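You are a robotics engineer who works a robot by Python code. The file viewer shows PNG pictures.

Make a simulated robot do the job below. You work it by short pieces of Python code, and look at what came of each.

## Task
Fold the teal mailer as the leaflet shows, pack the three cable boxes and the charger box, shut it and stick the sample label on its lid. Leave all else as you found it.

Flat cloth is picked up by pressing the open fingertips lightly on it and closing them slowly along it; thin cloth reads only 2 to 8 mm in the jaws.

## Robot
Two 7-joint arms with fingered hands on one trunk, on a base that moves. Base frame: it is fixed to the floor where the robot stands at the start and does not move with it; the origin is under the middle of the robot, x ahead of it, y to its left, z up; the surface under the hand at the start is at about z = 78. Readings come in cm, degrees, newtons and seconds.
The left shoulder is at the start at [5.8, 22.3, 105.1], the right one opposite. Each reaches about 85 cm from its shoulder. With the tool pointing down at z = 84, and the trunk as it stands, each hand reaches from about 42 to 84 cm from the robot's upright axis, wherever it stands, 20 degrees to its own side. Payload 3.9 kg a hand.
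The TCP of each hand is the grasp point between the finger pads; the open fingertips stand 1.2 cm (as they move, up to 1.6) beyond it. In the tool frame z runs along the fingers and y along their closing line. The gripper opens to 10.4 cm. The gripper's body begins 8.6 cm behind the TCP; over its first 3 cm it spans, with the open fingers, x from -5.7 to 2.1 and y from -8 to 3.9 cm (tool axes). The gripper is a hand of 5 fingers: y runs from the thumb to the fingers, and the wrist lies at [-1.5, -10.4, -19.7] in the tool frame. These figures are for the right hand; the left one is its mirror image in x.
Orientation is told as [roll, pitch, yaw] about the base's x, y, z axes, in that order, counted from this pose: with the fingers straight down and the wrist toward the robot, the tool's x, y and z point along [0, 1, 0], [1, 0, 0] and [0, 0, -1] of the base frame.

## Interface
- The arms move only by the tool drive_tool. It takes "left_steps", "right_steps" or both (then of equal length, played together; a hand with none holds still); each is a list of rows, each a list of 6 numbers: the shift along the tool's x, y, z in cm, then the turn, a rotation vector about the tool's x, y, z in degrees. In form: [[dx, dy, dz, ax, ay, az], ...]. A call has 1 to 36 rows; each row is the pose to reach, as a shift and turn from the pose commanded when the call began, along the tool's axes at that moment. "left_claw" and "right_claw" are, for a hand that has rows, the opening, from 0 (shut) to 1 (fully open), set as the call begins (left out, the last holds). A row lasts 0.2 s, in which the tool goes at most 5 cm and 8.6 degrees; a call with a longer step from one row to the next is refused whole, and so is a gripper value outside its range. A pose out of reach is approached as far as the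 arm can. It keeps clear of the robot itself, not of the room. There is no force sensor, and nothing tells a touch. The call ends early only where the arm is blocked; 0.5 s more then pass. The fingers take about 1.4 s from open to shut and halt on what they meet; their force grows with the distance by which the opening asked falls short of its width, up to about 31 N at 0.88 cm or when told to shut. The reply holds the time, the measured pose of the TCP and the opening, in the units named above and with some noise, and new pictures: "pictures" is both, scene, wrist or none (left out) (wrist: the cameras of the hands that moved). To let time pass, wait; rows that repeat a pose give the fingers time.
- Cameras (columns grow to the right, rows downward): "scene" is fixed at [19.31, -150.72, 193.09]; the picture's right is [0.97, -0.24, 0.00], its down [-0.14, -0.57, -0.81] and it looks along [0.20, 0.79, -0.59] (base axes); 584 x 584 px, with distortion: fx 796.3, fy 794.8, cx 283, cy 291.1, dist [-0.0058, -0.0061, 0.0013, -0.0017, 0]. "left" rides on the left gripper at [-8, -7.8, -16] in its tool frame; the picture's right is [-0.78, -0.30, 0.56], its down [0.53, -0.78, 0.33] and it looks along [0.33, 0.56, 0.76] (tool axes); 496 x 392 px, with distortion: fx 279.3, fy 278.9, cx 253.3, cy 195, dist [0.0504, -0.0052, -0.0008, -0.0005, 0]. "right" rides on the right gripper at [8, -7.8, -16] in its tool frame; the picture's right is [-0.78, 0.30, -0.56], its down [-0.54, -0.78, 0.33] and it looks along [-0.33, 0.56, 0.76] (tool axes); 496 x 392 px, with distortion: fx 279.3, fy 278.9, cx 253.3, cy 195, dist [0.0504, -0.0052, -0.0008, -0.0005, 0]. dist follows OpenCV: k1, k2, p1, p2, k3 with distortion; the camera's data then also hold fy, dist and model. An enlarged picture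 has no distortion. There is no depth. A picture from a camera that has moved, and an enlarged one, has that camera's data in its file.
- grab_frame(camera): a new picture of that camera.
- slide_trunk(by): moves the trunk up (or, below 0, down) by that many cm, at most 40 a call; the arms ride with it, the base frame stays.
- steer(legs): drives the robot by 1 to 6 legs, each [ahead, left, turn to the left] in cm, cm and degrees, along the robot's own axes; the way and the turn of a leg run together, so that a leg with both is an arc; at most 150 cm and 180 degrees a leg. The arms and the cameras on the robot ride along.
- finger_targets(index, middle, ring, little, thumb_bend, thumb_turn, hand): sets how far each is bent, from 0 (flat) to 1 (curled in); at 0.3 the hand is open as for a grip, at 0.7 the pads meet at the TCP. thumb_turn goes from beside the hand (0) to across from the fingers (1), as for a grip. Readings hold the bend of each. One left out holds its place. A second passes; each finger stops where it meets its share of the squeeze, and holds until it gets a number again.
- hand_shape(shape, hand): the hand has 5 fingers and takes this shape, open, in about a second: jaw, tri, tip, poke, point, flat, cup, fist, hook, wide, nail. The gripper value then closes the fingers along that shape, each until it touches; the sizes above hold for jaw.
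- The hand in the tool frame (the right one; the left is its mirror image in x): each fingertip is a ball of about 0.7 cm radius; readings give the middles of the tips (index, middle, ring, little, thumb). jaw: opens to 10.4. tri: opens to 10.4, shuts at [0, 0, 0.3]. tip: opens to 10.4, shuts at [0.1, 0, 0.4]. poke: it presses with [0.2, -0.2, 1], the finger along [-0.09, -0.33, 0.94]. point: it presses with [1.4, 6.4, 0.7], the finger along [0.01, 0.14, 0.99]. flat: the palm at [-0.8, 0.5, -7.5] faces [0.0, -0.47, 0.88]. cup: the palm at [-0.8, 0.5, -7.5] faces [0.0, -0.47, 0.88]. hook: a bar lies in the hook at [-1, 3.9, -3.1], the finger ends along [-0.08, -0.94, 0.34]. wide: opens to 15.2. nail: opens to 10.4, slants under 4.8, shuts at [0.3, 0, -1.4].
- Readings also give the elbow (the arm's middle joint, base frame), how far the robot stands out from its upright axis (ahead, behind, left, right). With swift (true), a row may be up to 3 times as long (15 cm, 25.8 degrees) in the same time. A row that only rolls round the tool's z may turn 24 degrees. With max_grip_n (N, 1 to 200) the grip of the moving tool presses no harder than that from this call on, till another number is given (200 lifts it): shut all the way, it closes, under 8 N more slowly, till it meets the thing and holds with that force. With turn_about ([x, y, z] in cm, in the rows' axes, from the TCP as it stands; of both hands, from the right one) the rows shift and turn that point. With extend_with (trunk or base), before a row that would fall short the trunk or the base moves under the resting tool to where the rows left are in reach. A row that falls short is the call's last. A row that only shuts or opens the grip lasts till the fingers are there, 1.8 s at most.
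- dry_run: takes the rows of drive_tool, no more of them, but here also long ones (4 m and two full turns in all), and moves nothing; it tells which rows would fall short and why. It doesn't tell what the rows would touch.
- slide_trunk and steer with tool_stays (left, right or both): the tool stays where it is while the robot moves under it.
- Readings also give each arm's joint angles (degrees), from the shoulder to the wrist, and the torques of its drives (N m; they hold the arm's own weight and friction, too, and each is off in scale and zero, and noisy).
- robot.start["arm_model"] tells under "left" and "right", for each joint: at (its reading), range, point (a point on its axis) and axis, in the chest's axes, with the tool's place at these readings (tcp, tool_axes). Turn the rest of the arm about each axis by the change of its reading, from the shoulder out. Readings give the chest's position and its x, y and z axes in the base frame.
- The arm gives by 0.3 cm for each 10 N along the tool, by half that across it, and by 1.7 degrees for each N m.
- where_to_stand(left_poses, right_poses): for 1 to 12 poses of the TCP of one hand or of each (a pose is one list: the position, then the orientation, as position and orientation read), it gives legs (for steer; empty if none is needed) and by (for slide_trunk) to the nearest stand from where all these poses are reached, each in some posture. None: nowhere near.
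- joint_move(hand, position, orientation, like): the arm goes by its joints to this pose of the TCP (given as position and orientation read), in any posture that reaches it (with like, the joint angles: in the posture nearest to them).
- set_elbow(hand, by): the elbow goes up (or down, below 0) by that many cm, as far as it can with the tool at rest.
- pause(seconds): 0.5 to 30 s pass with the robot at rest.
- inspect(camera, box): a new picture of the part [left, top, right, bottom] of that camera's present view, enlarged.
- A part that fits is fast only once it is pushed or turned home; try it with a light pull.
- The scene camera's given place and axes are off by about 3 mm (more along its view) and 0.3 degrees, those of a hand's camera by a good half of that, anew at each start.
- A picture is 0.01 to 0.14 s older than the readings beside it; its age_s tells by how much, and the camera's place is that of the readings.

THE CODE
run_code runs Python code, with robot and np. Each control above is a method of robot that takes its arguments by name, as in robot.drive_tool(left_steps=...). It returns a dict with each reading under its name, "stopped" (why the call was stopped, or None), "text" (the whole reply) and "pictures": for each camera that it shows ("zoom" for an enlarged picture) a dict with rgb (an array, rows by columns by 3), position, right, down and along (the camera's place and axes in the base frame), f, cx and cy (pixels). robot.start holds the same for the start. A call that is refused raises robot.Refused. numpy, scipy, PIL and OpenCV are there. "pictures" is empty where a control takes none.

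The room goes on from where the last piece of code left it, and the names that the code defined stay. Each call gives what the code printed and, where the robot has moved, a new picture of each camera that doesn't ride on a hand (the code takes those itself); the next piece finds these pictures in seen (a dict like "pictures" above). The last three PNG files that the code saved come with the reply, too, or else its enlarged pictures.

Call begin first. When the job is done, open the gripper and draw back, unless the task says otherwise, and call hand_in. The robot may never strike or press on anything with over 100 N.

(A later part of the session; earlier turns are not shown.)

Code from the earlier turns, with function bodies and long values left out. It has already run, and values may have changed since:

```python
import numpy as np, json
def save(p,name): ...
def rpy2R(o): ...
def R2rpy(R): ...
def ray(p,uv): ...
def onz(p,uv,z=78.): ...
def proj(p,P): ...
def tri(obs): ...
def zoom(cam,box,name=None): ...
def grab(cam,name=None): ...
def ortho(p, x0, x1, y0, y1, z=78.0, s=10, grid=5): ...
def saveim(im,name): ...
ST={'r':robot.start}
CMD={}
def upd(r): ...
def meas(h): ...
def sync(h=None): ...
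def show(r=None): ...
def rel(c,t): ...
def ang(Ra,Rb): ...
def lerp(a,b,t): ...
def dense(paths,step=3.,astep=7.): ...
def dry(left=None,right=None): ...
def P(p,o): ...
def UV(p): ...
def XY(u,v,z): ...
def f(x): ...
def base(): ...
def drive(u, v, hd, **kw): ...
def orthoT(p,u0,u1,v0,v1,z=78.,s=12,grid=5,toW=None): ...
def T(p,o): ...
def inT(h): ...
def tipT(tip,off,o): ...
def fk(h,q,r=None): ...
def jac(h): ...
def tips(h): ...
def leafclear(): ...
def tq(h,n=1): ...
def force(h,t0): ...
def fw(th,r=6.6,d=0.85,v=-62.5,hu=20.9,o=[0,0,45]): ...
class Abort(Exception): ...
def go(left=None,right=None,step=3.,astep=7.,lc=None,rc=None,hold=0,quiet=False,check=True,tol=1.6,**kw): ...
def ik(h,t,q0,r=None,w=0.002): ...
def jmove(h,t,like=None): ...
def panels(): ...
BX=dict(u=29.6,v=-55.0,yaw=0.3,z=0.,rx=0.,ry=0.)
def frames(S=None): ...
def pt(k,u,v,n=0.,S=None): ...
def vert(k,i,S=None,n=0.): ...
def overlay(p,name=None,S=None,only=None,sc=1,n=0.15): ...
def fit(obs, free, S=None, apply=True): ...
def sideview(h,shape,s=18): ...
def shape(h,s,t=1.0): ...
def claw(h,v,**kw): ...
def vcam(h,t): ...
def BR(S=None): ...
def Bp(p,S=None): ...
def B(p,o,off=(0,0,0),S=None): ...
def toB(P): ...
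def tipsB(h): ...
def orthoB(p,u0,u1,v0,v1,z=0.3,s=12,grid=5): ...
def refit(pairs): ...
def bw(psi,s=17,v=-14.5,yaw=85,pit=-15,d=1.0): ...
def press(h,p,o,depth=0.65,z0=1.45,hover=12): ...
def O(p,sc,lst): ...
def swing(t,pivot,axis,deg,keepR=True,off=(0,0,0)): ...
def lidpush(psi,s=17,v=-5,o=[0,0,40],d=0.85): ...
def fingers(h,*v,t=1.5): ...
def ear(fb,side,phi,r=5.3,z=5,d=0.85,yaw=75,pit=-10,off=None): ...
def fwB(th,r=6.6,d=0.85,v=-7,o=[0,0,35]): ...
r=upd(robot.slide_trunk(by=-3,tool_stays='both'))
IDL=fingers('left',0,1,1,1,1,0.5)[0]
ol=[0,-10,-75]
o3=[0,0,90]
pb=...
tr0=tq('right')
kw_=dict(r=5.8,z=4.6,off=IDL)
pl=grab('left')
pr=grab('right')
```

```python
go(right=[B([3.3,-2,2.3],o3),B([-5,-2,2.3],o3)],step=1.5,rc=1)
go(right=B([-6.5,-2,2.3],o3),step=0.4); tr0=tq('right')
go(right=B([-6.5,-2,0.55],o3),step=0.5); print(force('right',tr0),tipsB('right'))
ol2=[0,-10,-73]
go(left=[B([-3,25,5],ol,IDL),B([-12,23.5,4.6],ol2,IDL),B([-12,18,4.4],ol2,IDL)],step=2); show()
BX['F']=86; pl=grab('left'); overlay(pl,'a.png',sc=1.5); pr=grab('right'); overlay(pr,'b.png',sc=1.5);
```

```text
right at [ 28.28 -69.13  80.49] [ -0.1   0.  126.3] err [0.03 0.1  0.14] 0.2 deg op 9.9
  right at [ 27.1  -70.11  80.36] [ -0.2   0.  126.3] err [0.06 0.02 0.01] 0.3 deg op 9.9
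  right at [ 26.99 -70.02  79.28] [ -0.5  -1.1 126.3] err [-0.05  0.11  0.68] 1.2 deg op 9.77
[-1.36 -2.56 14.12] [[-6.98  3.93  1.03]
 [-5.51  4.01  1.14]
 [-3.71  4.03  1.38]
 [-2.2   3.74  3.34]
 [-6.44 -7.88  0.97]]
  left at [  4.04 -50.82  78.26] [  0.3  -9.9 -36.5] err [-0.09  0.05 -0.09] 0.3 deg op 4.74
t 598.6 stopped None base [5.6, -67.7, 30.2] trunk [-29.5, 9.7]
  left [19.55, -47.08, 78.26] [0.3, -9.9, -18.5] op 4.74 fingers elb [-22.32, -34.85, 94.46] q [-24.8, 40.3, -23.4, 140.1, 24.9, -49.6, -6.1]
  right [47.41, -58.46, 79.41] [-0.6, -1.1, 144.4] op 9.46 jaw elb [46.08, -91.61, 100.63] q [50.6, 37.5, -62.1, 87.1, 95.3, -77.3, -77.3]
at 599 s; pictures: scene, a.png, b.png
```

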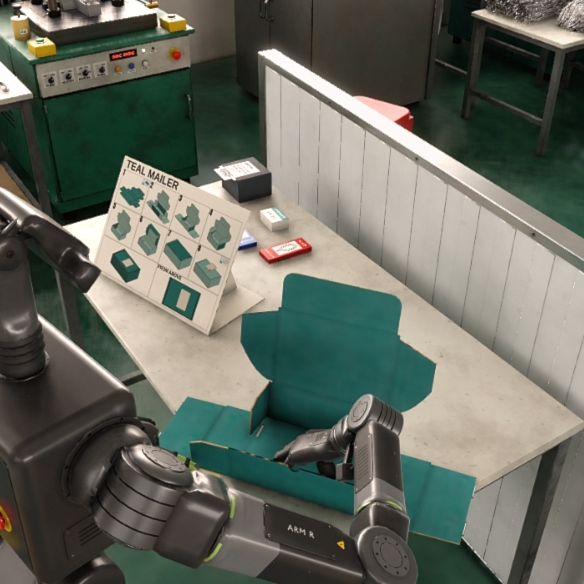

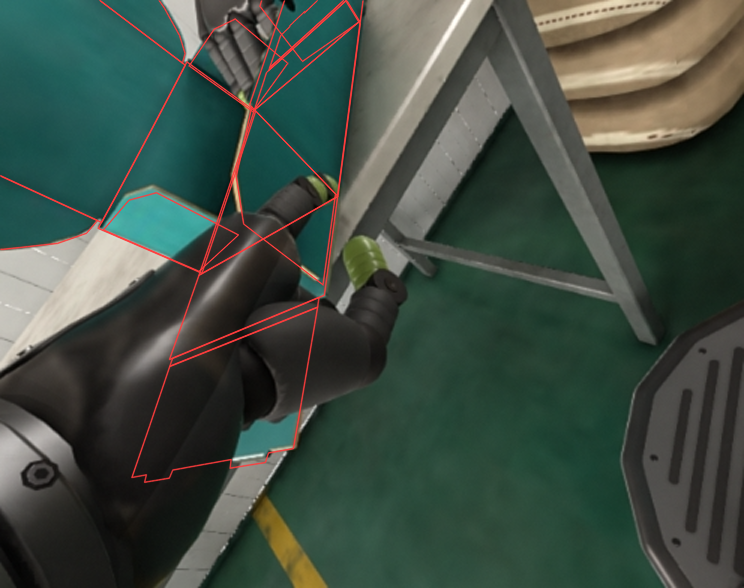

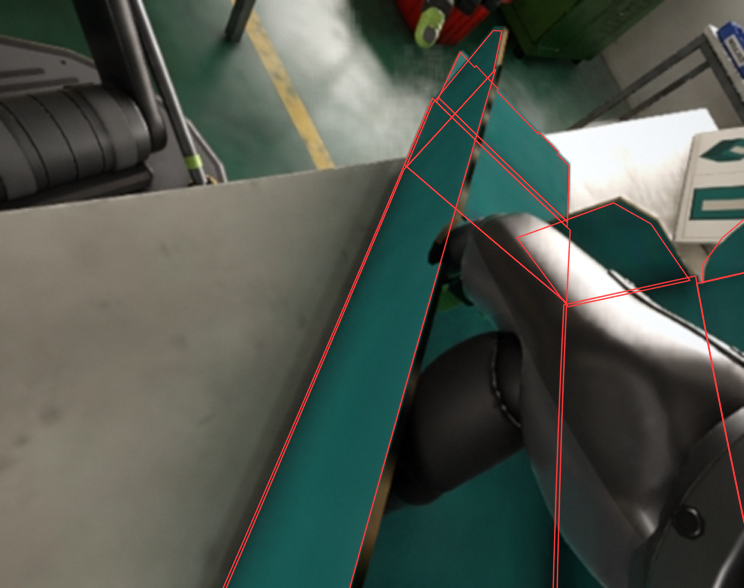

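```python
BX['F']=87
kw_=dict(r=5.8,z=4.4,yaw=73,off=IDL)
go(left=[ear(-1,1,a,**kw_) for a in (0,15,30,45)],step=0.7)
assert ang(meas('left')[1],CMD['left'][1])<1.0
go(left=[ear(-1,1,a,**kw_) for a in (60,75,90,105,120,130)],step=0.7)
go(left=[ear(-1,1,a,**kw_) for a in (110,85,65)]+[B([-3,23,6],ol2,IDL)],step=1.2)
go(right=[B([-6.5,-2,2.3],o3),B([-2,-2,2.5],o3)],step=1.2,rc=1)
BX['eFL']=87; pl=grab('left'); overlay(pl,'a.png',sc=1.5); pr=grab('right'); overlay(pr,'b.png',sc=1.5);
```

```text
left at [ 10.03 -47.48  78.29] [  0.3 -10.  -36.7] err [-0.05  0.11 -0.06] 0.3 deg op 5.18
  left at [ 15.82 -53.06  78.21] [  0.3 -10.  -36.4] err [-0.08 -0.09 -0.14] 0.4 deg op 5.45
  left at [  8.29 -41.41  79.88] [  0.2  -9.9 -36.5] err [-0.11  0.09 -0.07] 0.2 deg op 4.66
  right at [ 30.53 -67.39  80.72] [ -0.2   0.2 126.3] err [-0.14  0.06  0.17] 0.3 deg op 9.86
at 614 s; pictures: scene, a.png, b.png
```

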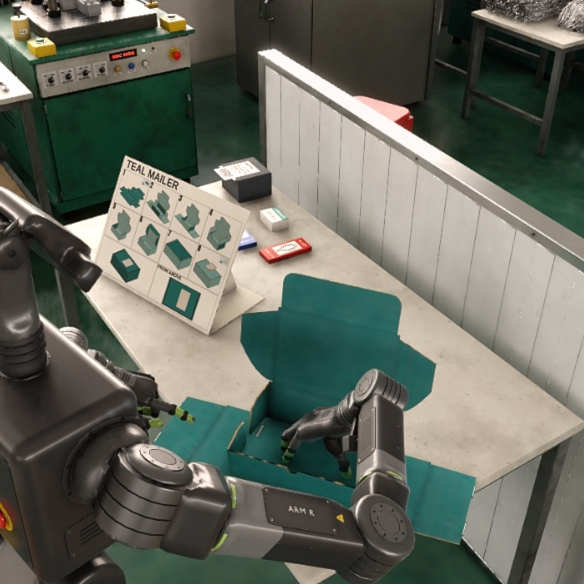

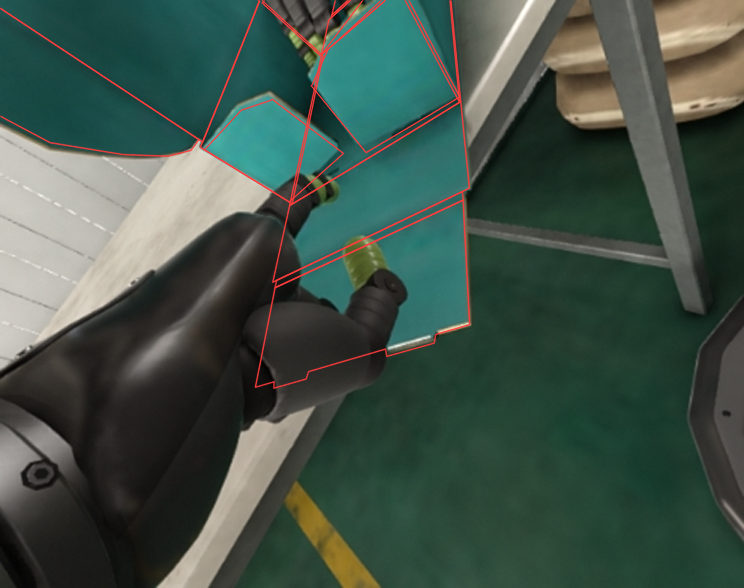

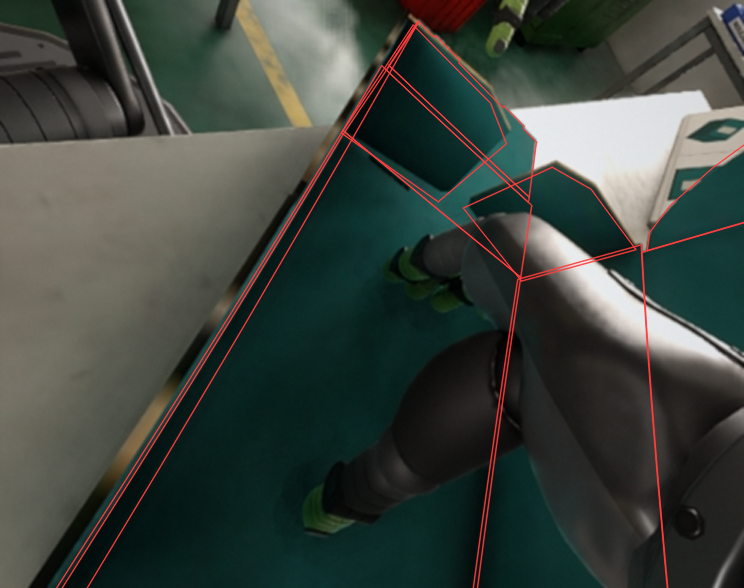

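```python
tr0=press('right',[-1.5,-4.3],o3,depth=0.9,hover=2.5)
def side(sd,psi,s=12.6,u=-3.5,d=0.9,yaw=78,pit=-10,off=None):
    a=np.radians(psi)
    return B([u,sd*(12.65+s*np.cos(a)+d*np.sin(a)),0.15+s*np.sin(a)-d*np.cos(a)],[0,pit,-sd*yaw],off)
ol3=[0,-10,-78]
pa=[B([-3.5,33.5,6],ol3,IDL),B([-3.5,33.5,-4],ol3,IDL),B([-3.5,25.5,-4],ol3,IDL)]
pb=[side(1,a,off=IDL) for a in (0,15,30,45,60,75,88)]
print(dry(left=pa+pb)[:400])
```

```text
right press [-0.25 -1.72  9.65] 
 [[ -1.86   1.52   1.08]
 [ -0.34   1.57   1.06]
 [  1.41   1.61   1.43]
 [  2.91   1.34   3.39]
 [ -1.38 -10.34   1.03]]
every row is in reach
left fingertips at the last pose, as now bent (base frame): [[36.0, -46.5, 90.7], [27.1, -40.2, 92.1], [27.3, -38.7, 92.6], [27.7, -37.6, 93.0], [30.0, -45.1, 90.7]]
at 617 s; pictures: scene
```

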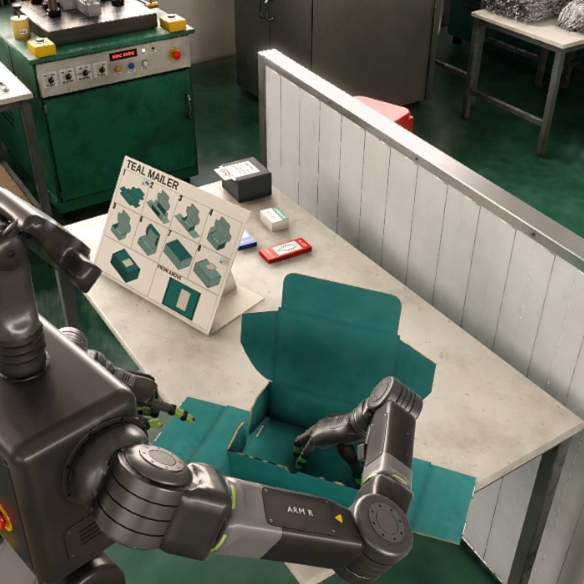

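```python
go(left=pa[:2],step=2.5); go(left=pa[2],step=1.5); overlay(grab('left'),'a.png',sc=1.5)
go(left=pb[:5],step=1.0); print(force('right',tr0)); show()
BX.update(SL=55,TL=10,IL=10); pz=zoom('scene',[150,300,380,530]); overlay(pz,'b.png',sc=1.5); pr=grab('right'); overlay(pr,'c.png',sc=1.5);
```

```text
left at [  2.31 -32.75  69.88] [  0.1 -10.2 -41.6] err [-0.03  0.05 -0.07] 0.2 deg op 4.66
  left at [  7.13 -39.2   69.92] [  0.1 -10.1 -41.6] err [ 0.02  0.04 -0.03] 0.1 deg op 4.66
  left at [ 10.63 -43.84  84.5 ] [  0.1 -10.2 -41.5] err [ 0.1   0.04 -0.06] 0.2 deg op 4.46
[-1.24 -3.58 11.62]
t 625.4 stopped None base [5.6, -67.7, 30.2] trunk [-29.5, 9.7]
  left [23.66, -38.41, 84.5] [0.1, -10.2, -23.5] op 4.46 fingers elb [-17.94, -26.69, 97.06] q [-8.2, 51.4, -12.7, 136.5, 56.5, -56.0, -13.3]
  right [52.18, -55.52, 79.3] [-0.7, -1.1, 144.4] op 9.76 jaw elb [47.29, -86.98, 101.52] q [56.0, 30.5, -62.2, 71.5, 96.8, -81.0, -84.5]
at 626 s; pictures: scene, a.png, b.png, c.png
```

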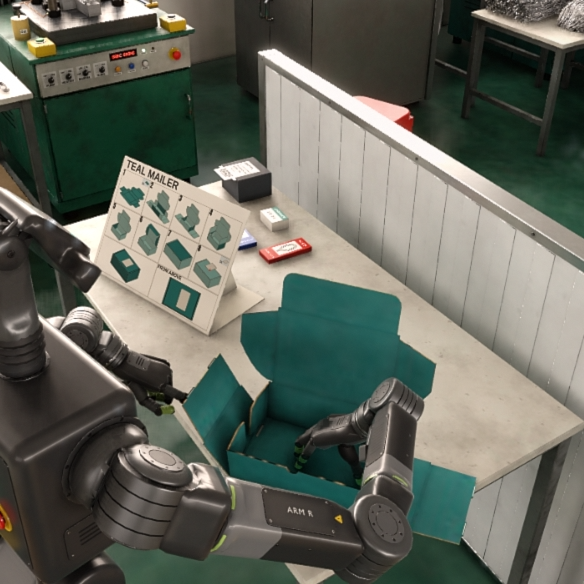

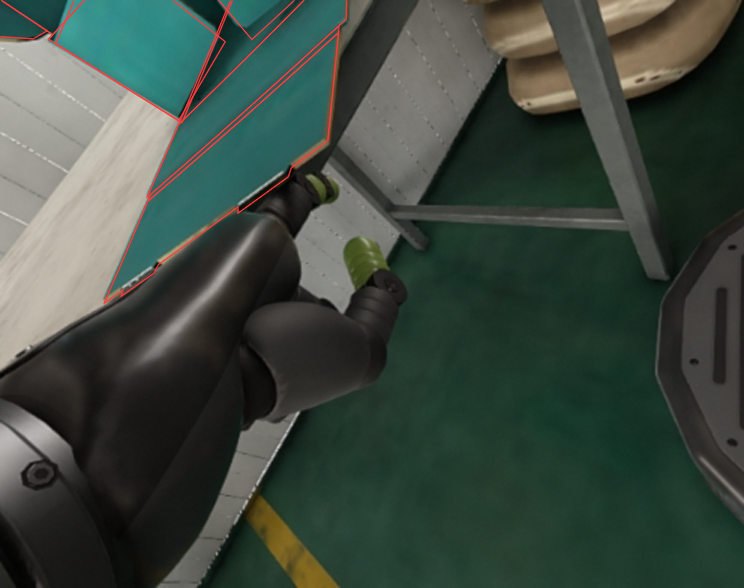

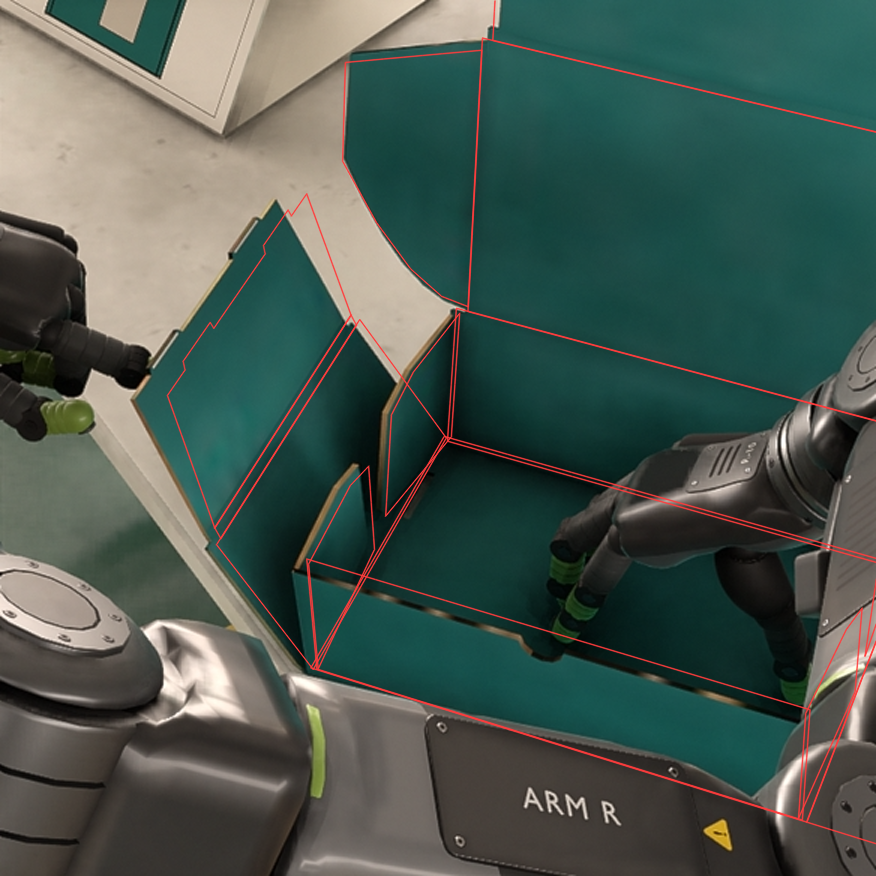

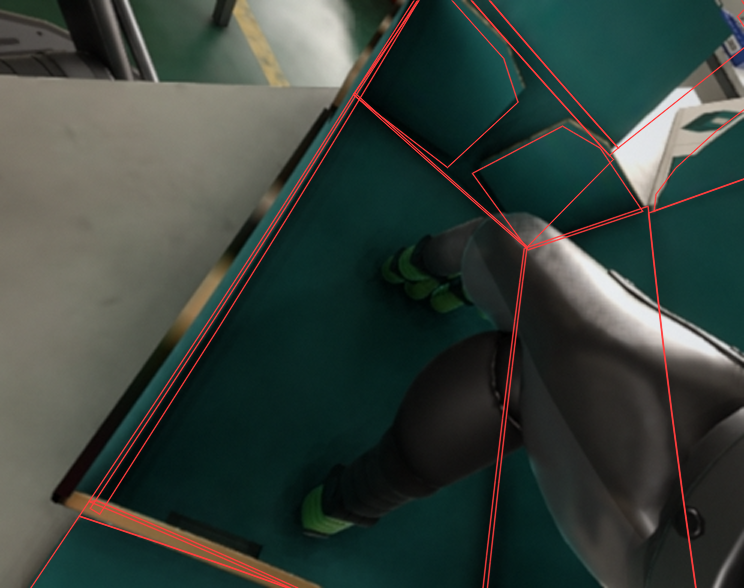

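```python
def roll(sd,phi,r=5.0,u=-3.5,d=0.9,o=None,off=None,rv=12.65,rz=8.55):
    a=np.radians(phi)
    return B([u,sd*(rv-r*np.sin(a)+d*np.cos(a)),rz+r*np.cos(a)+d*np.sin(a)],o,off)
go(left=pb[5:]+[roll(1,5,4.5,o=ol3,off=IDL)],step=0.9); print(force('right',tr0))
BX.update(SL=88,TL=5,IL=5,F=83); pz=zoom('scene',[170,320,370,520]); overlay(pz,'a.png',sc=1.5)
go(left=[roll(1,a,5.3,o=ol3,off=IDL) for a in (20,35,50,65)],step=0.7); print(force('right',tr0))
BX.update(SL=90,TL=32,IL=32); pz=zoom('scene',[170,320,370,520]); overlay(pz,'b.png',sc=1.5); pl=grab('left'); overlay(pl,'c.png',sc=1.5);
```

```text
left at [ 14.48 -49.2   86.93] [  0.1 -10.2 -41.5] err [ 0.05 -0.04 -0.13] 0.2 deg op 4.56
[-1.76 -2.92 12.16]
  left at [ 17.3  -53.22  85.81] [ -0.1 -10.6 -42. ] err [-0.06 -0.09  0.25] 0.8 deg op 4.72
[-0.96 -1.41 10.16]
at 632 s; pictures: scene, a.png, b.png, c.png
```

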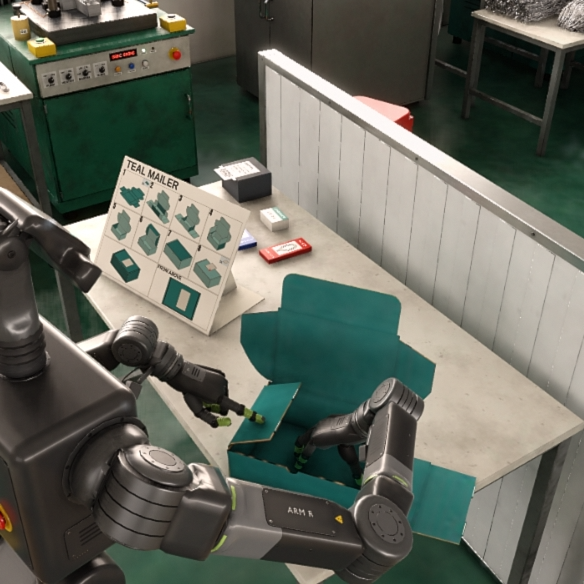

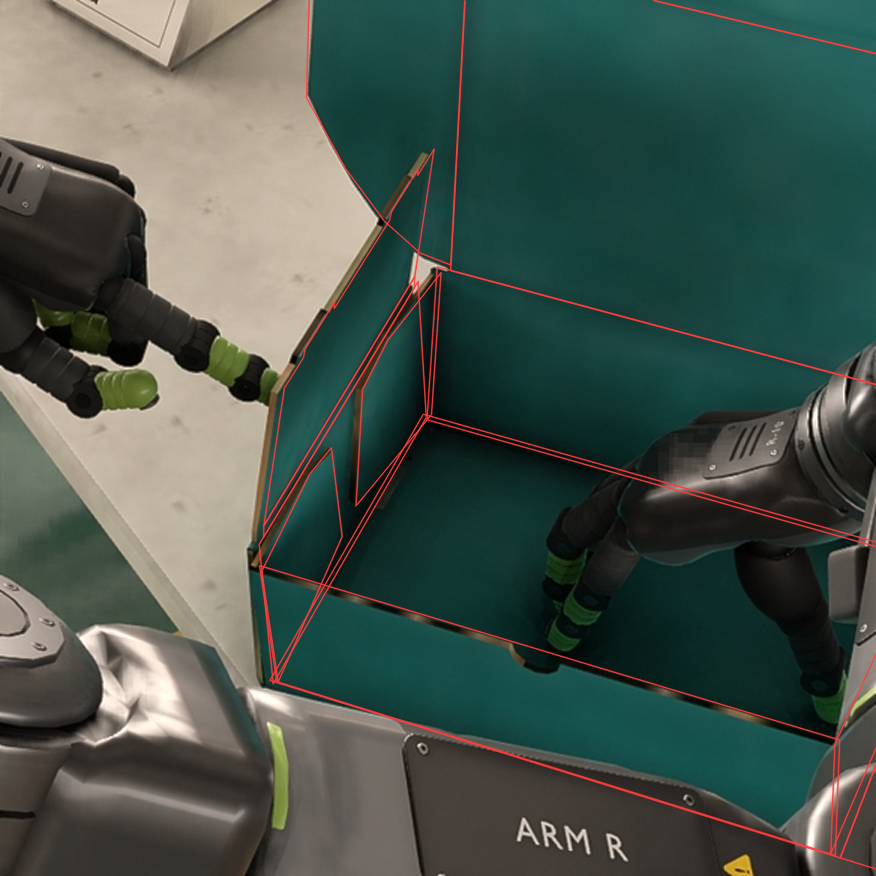

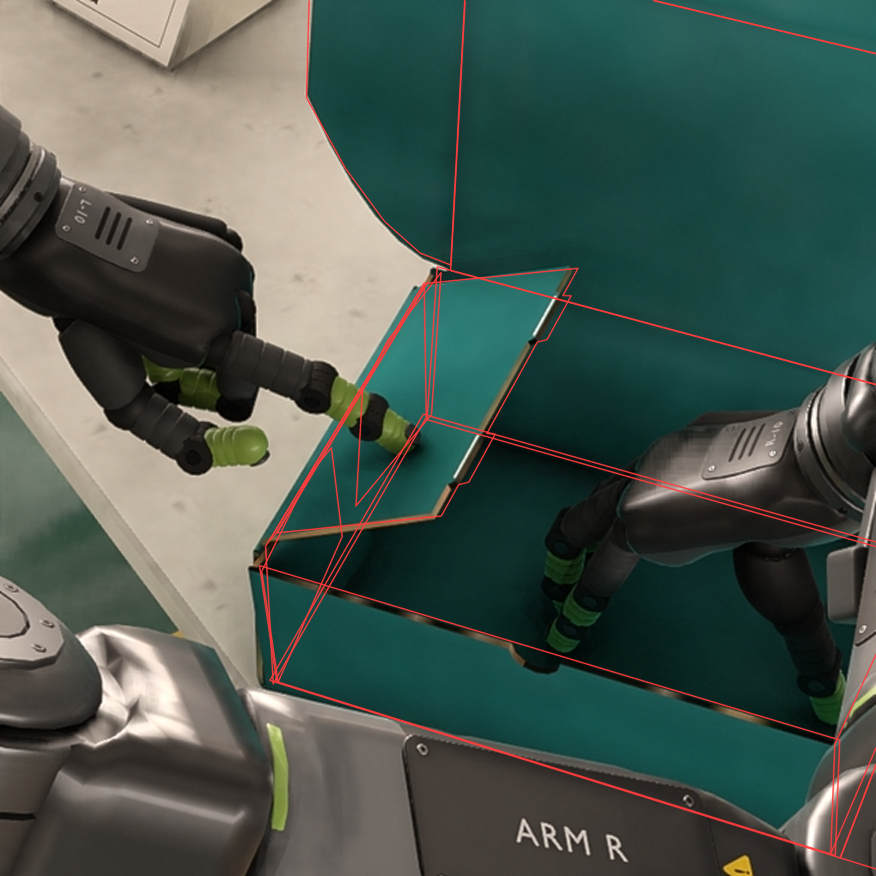

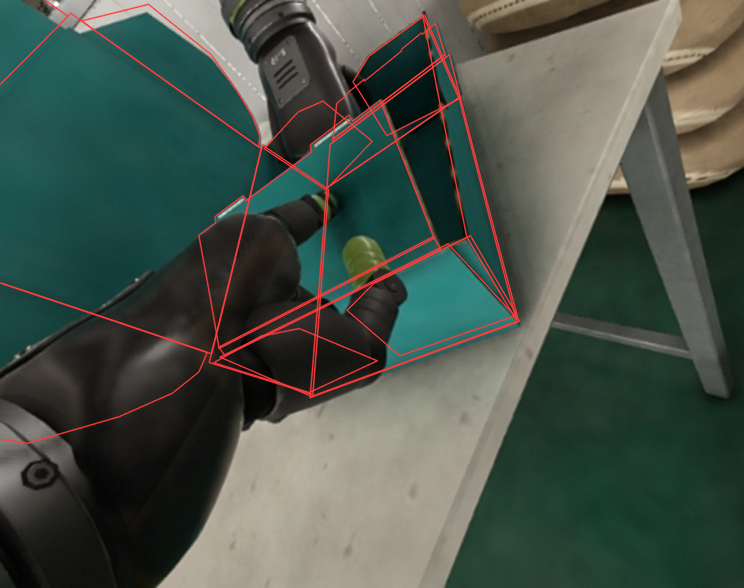

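```python
go(left=[roll(1,a,5.3,o=ol3,off=IDL) for a in (40,15)]+[side(1,a,s=13.5,off=IDL) for a in (80,65,50)]+[B([-3.5,27,11],ol3,IDL)],step=1.3)
BX.update(SL=50,TL=5,IL=5); pz=zoom('scene',[170,320,370,520]); overlay(pz,'a.png',sc=1.5)
shape('left','jaw'); claw('left',1); print(ST['r']['left_fingertips'],ST['r']['left_opening'])
pl=grab('left'); overlay(pl,'c.png',sc=1.5);
```

```text
left at [  6.13 -37.97  84.89] [  0.1 -10.2 -41.6] err [-0.08  0.06 -0.06] 0.2 deg op 4.75
[[-0.67, 5.97, 0.35], [1.0, 5.91, 0.39], [2.8, 5.96, 0.03], [4.27, 5.51, -1.83], [-0.11, -5.97, 0.26]] 10.17
at 639 s; pictures: scene, a.png, c.png
```

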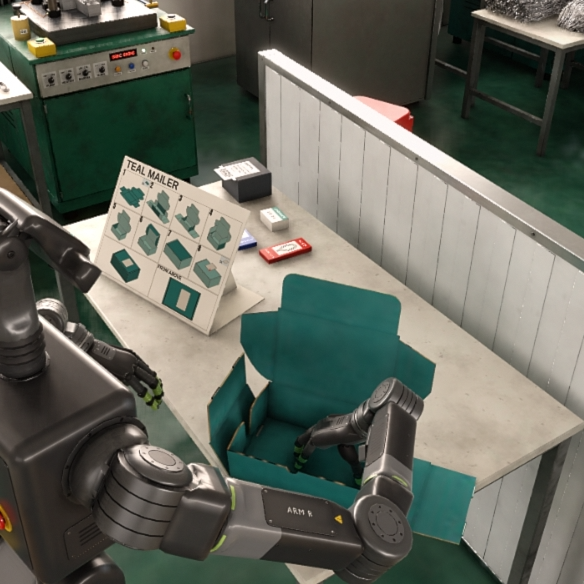

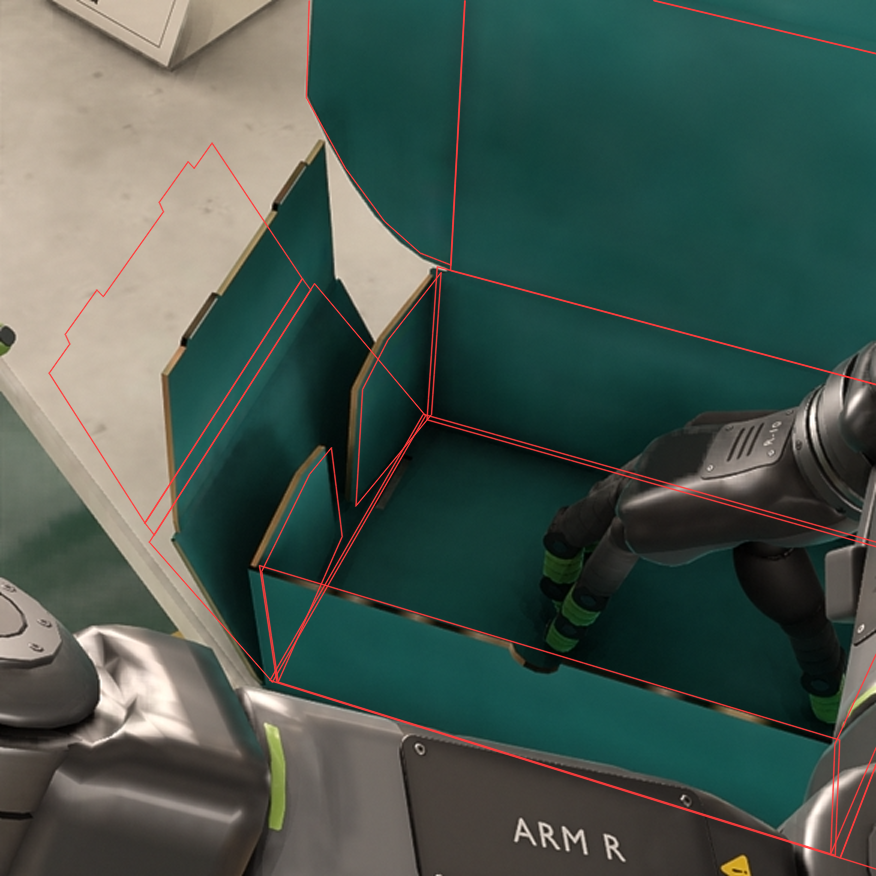

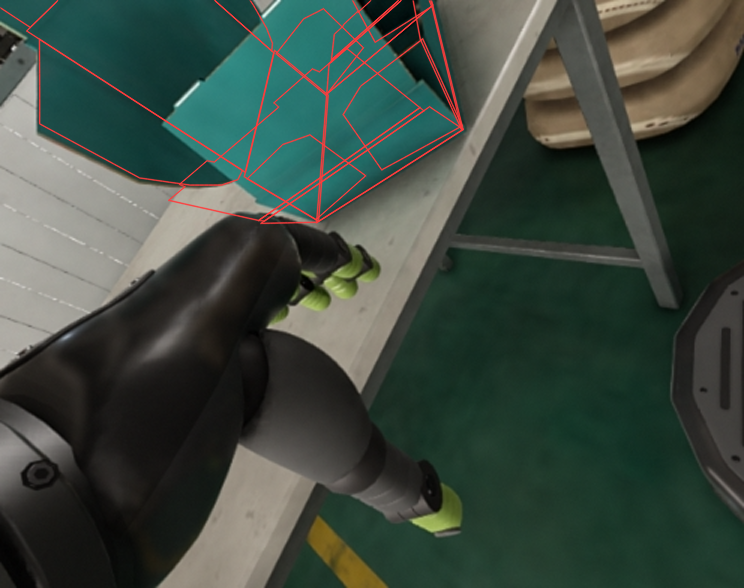

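```python
MIDL=np.array([1.0,5.91,0.39]); oj=[0,-22,-90]
pa=[B([-0.3,24,13.3],oj,MIDL),B([-0.3,18.5,13.3],oj,MIDL),B([-0.3,15,13.8],oj,MIDL)]+[roll(1,a,5.5,u=-0.3,o=oj,off=MIDL) for a in (10,30,50,70,85,97)]
def jawpose(sd,phi,r=5.3,th=(13.55,4.0),u=-1.3,d=0.9,rv=12.4,rz=8.55):
    a=np.radians(phi); F=np.array([rv-r*np.sin(a)+d*np.cos(a),rz+r*np.cos(a)+d*np.sin(a)]); Th=np.array(th)
    dv=F-Th; L=np.linalg.norm(dv); pit=-np.degrees(np.arctan2(dv[1],-dv[0])); m=(F+Th)/2
    return B([u,sd*m[0],m[1]],[0,pit,-sd*90],(0,0,0.33)),float(np.clip((L-1.5)/10.4,0,1)),pit
for a in (97,110,125,140,155,170,180): print(a,jawpose(1,a)[1:])
print(dry(left=pa+[jawpose(1,a)[0] for a in (97,125,155,175)])[:300])
go(left=pa[0]); go(left=pa[1:],step=0.8); print(force('right',tr0),tipsB('left'))
BX.update(SL=88,TL=48,IL=48); pz=zoom('scene',[170,320,370,520]); overlay(pz,'a.png',sc=1.5);pl=grab('left'); overlay(pl,'b.png',sc=1.5); pr=grab('right'); overlay(pr,'c.png',sc=1.5);
```

```text
97 (0.6341261621082557, np.float64(-36.344709883749815))
110 (0.5642363925099951, np.float64(-29.097054929180864))
125 (0.47252724119400547, np.float64(-20.509082473209737))
140 (0.3705686975923976, np.float64(-11.511734035425969))
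155 (0.2603335272828167, np.float64(-1.7286830202594705))
170 (0.1443144747431614, np.float64(9.846913260626797))
180 (0.06566230723983729, np.float64(20.095231191904787))
every row is in reach
left fingertips at the last pose, as now bent (base frame): [[43.0, -49.6, 80.2], [44.0, -48.2, 80.1], [45.2, -47.0, 80.5], [46.0, -45.7, 82.3], [34.0, -42.5, 83.3]]
  left at [ 12.45 -41.52  89.49] [  0.2 -21.9 -53.6] err [ 0.01  0.08 -0.01] 0.2 deg op 10.17
  left at [ 22.49 -55.12  85.06] [  0.2 -22.5 -53.5] err [0.   0.09 0.09] 0.5 deg op 10.37
[-1.34 -1.05 10.63] [[-1.93  7.36  8.92]
 [-0.13  7.19  9.03]
 [ 1.59  7.25  9.21]
 [ 3.02  8.4  10.82]
 [-1.36 18.19  4.48]]
at 648 s; pictures: scene, a.png, b.png, c.png
```

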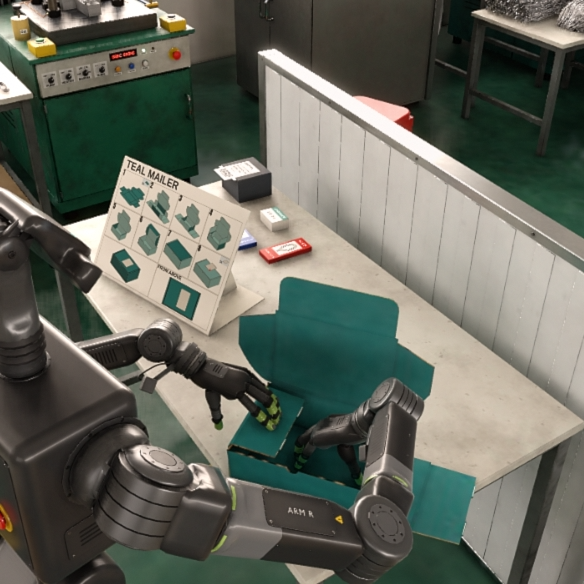

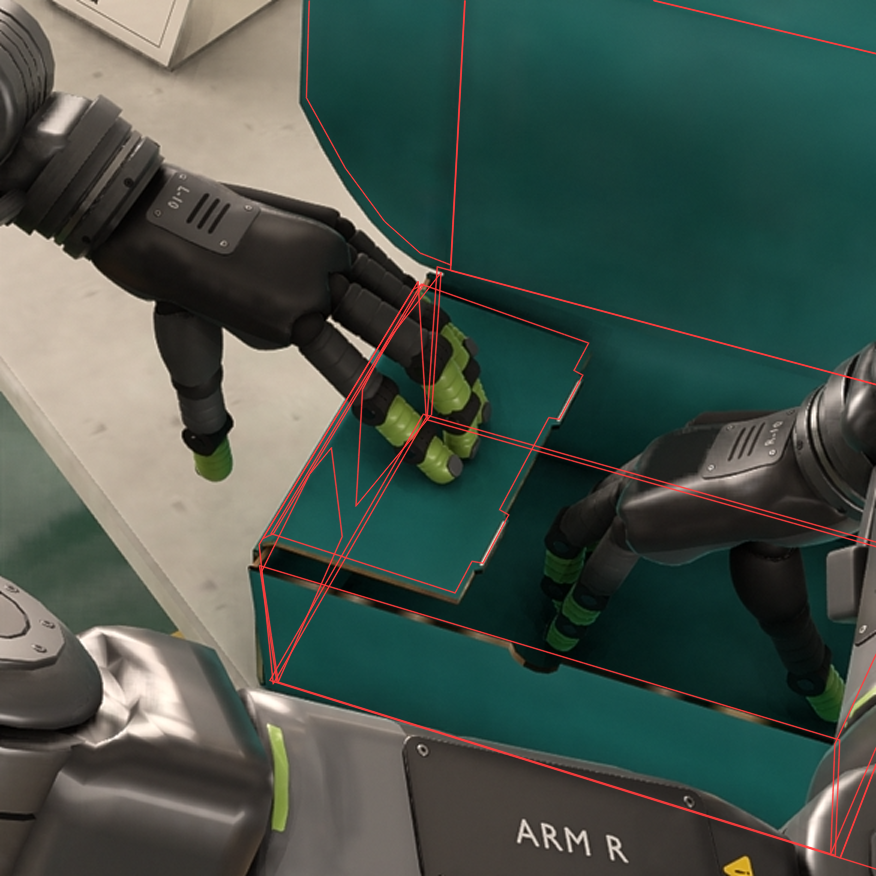

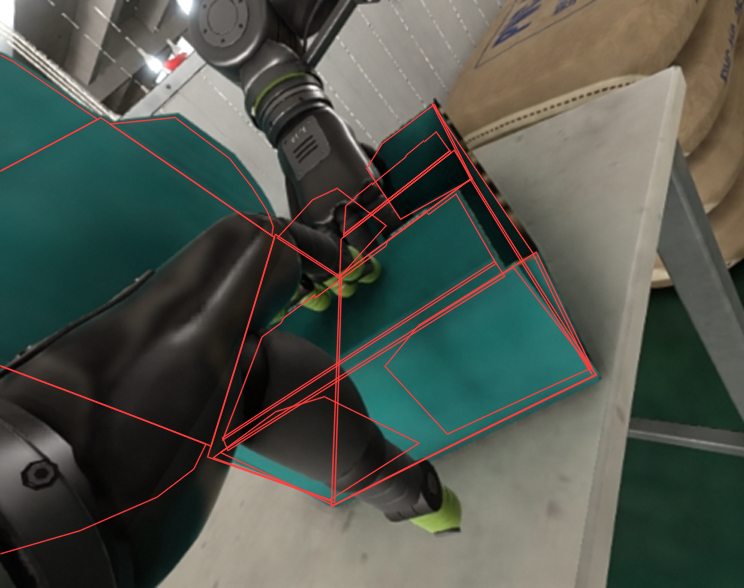

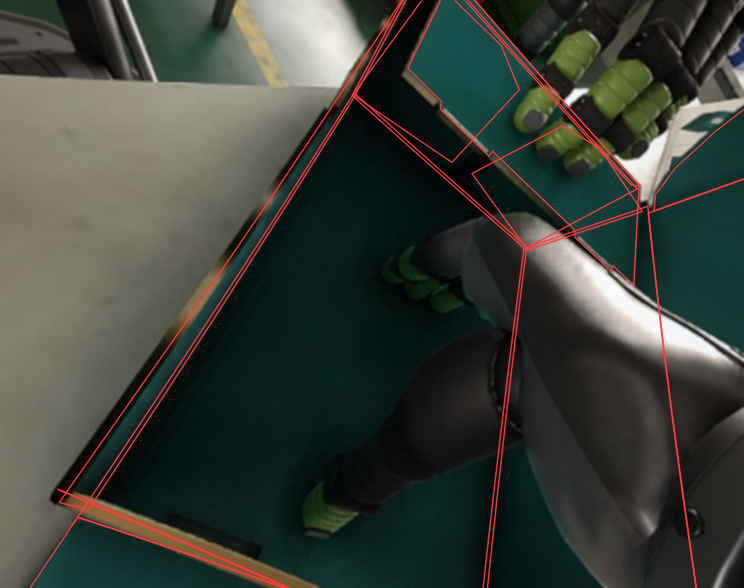

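```python
t1,c1,_=jawpose(1,100)
a0=CMD['left']
for k in (1,2,3):
    go(left=lerp(a0,t1,k/3),lc=1+(c1-1)*k/3,step=0.6,astep=3,quiet=True)
print(tipsB('left'))
for a in (110,120,130,140):
    t,c,pit=jawpose(1,a); go(left=t,lc=c,step=0.4,astep=3,quiet=True)
    print(a,ST['r']['left_opening'],tipsB('left')[[1,4]].ravel(),force('right',tr0),'%.1f'%ang(meas('left')[1],CMD['left'][1]))
BX.update(SL=88,TL=70,IL=70); pz=zoom('scene',[170,320,370,520]); overlay(pz,'a.png',sc=1.5);pl=grab('left'); overlay(pl,'b.png',sc=1.5); pr=grab('right'); overlay(pr,'c.png',sc=1.5);
```

```text
[[-1.93  6.21  8.75]
 [-0.15  5.94  9.08]
 [ 1.4   6.56  9.14]
 [ 3.13  7.24 10.34]
 [-1.26 13.68  3.61]]
110 8.87 [-0.07  5.87  8.3  -1.18 14.06  3.52] [-2.01 -0.33 10.59] 0.4
120 8.81 [-0.16  5.59  7.42 -1.27 14.23  3.51] [-1.4   0.38 10.74] 0.2
130 8.8 [-0.19  5.7   6.47 -1.32 14.69  3.44] [-1.52 -0.84 10.93] 0.3
140 8.8 [ 0.04  5.83  5.51 -1.07 15.1   3.5 ] [-1.85 -0.97 10.96] 0.1
at 656 s; pictures: scene, a.png, b.png, c.png
```

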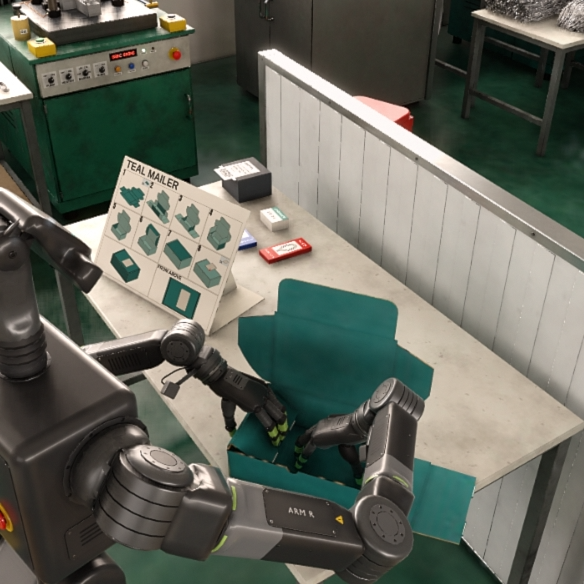

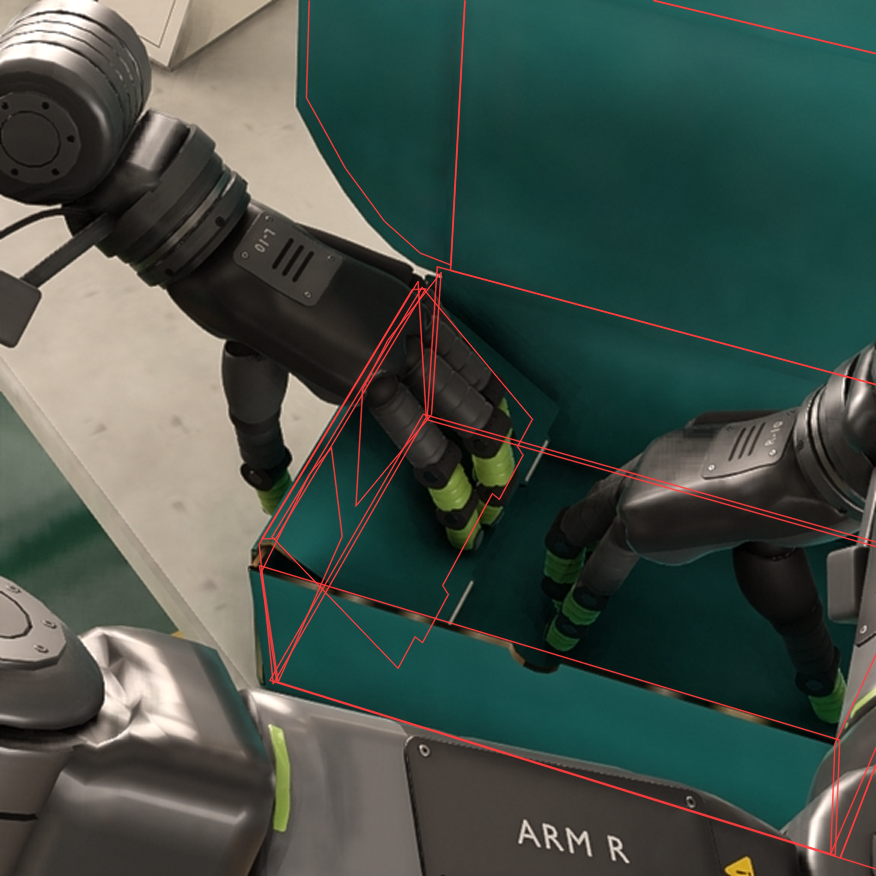

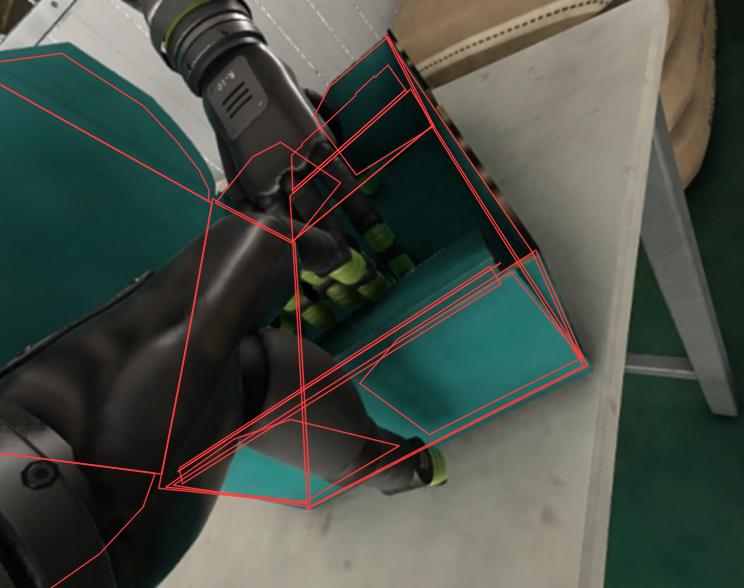

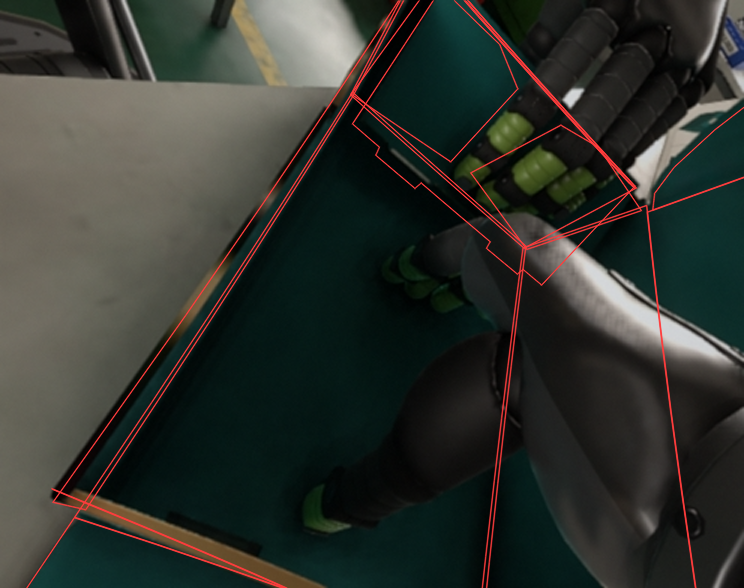

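```python
print(ST['r']['left_fingertips'],ST['r']['left_bend'])
def ft(h,**k):
    r=upd(robot.finger_targets(hand=h,**{a:float(b) for a,b in k.items()})); return r
def f4(h,b): return ft(h,index=b,middle=b,ring=b,little=b)
def bend(y): return 0.3+(5.9-abs(y))/13.
r=ft('left',thumb_bend=bend(3.0)); print(r['left_fingertips'],r['left_bend']); print(tipsB('left'))
```

```text
[[-0.64, 4.72, 0.5], [1.14, 5.13, 0.38], [2.68, 4.65, -0.03], [4.41, 4.77, -1.4], [0.02, -4.35, 0.5]] [0.39, 0.36, 0.4, 0.41, 0.36, 0.99]
[[-0.64, 4.72, 0.5], [1.14, 5.13, 0.38], [2.68, 4.65, -0.03], [4.41, 4.77, -1.4], [-0.14, -3.15, 0.37]] [0.39, 0.36, 0.4, 0.41, 0.48, 0.99]
[[-1.76  6.22  5.29]
 [ 0.02  5.84  5.49]
 [ 1.56  6.39  5.8 ]
 [ 3.29  6.54  7.17]
 [-1.25 13.96  3.86]]
at 658 s; pictures: scene
```

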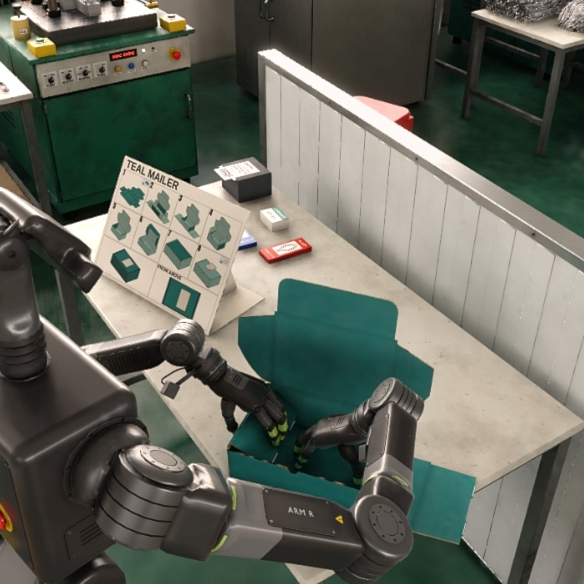

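```python
def vpose(sd,F,Th,u=-1.3):
    F=np.array(F,float);Th=np.array(Th,float); dv=F-Th; L=np.linalg.norm(dv); pit=-np.degrees(np.arctan2(dv[1],-dv[0])); m=(F+Th)/2
    return B([u,sd*m[0],m[1]],[0,pit,-sd*90],(0,0,0.38)),L/2
def vstep(h,sd,F,Th):
    t,hh=vpose(sd,F,Th); a0=CMD[h]
    go(**{h:lerp(a0,t,0.5)},step=0.4,astep=3,quiet=True)
    f4(h,bend(hh))
    go(**{h:t},step=0.4,astep=3,quiet=True)
    r=ft(h,thumb_bend=bend(hh))
    tb=tipsB(h); print(F,'h %.1f'%hh,'tips',tb[[0,1,2,4],1:].ravel(),r[h+'_bend'],'%.1f deg'%ang(meas(h)[1],CMD[h][1]),(meas(h)[0]-CMD[h][0])[2].round(2))
for F,Th in [((6.6,4.9),(13.7,3.5)),((7.4,4.2),(13.65,3.2)),((8.3,3.5),(13.6,2.9)),((9.3,2.9),(13.6,2.7))]:
    vstep('left',1,F,Th)
print(force('right',tr0))
BX.update(SL=89,TL=80,IL=79); pz=zoom('scene',[190,370,340,520]); overlay(pz,'a.png',sc=1.5);pl=grab('left'); overlay(pl,'b.png',sc=1.5); pr=zoom('right',[200,0,470,210]); overlay(pr,'c.png',sc=1.5);
```

```text
(6.6, 4.9) h 3.6 tips [ 6.7   4.89  6.56  4.88  6.56  5.28 13.78  3.71] [0.49, 0.47, 0.47, 0.47, 0.5, 0.99] 0.3 deg 0.02
(7.4, 4.2) h 3.2 tips [ 7.39  3.99  7.42  4.01  7.3   4.45 13.75  3.25] [0.51, 0.51, 0.51, 0.51, 0.5, 1.0] 0.3 deg -0.12
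(8.3, 3.5) h 2.7 tips [ 8.29  3.44  8.36  3.42  8.04  3.81 13.86  2.86] [0.54, 0.55, 0.53, 0.54, 0.53, 1.0] 0.2 deg -0.05
(9.3, 2.9) h 2.2 tips [ 9.27  2.79  9.44  2.67  9.26  3.2  13.9   2.75] [0.58, 0.59, 0.58, 0.58, 0.57, 1.0] 0.2 deg -0.07
[-1.25  0.2  11.46]
at 678 s; pictures: scene, a.png, b.png, c.png
```

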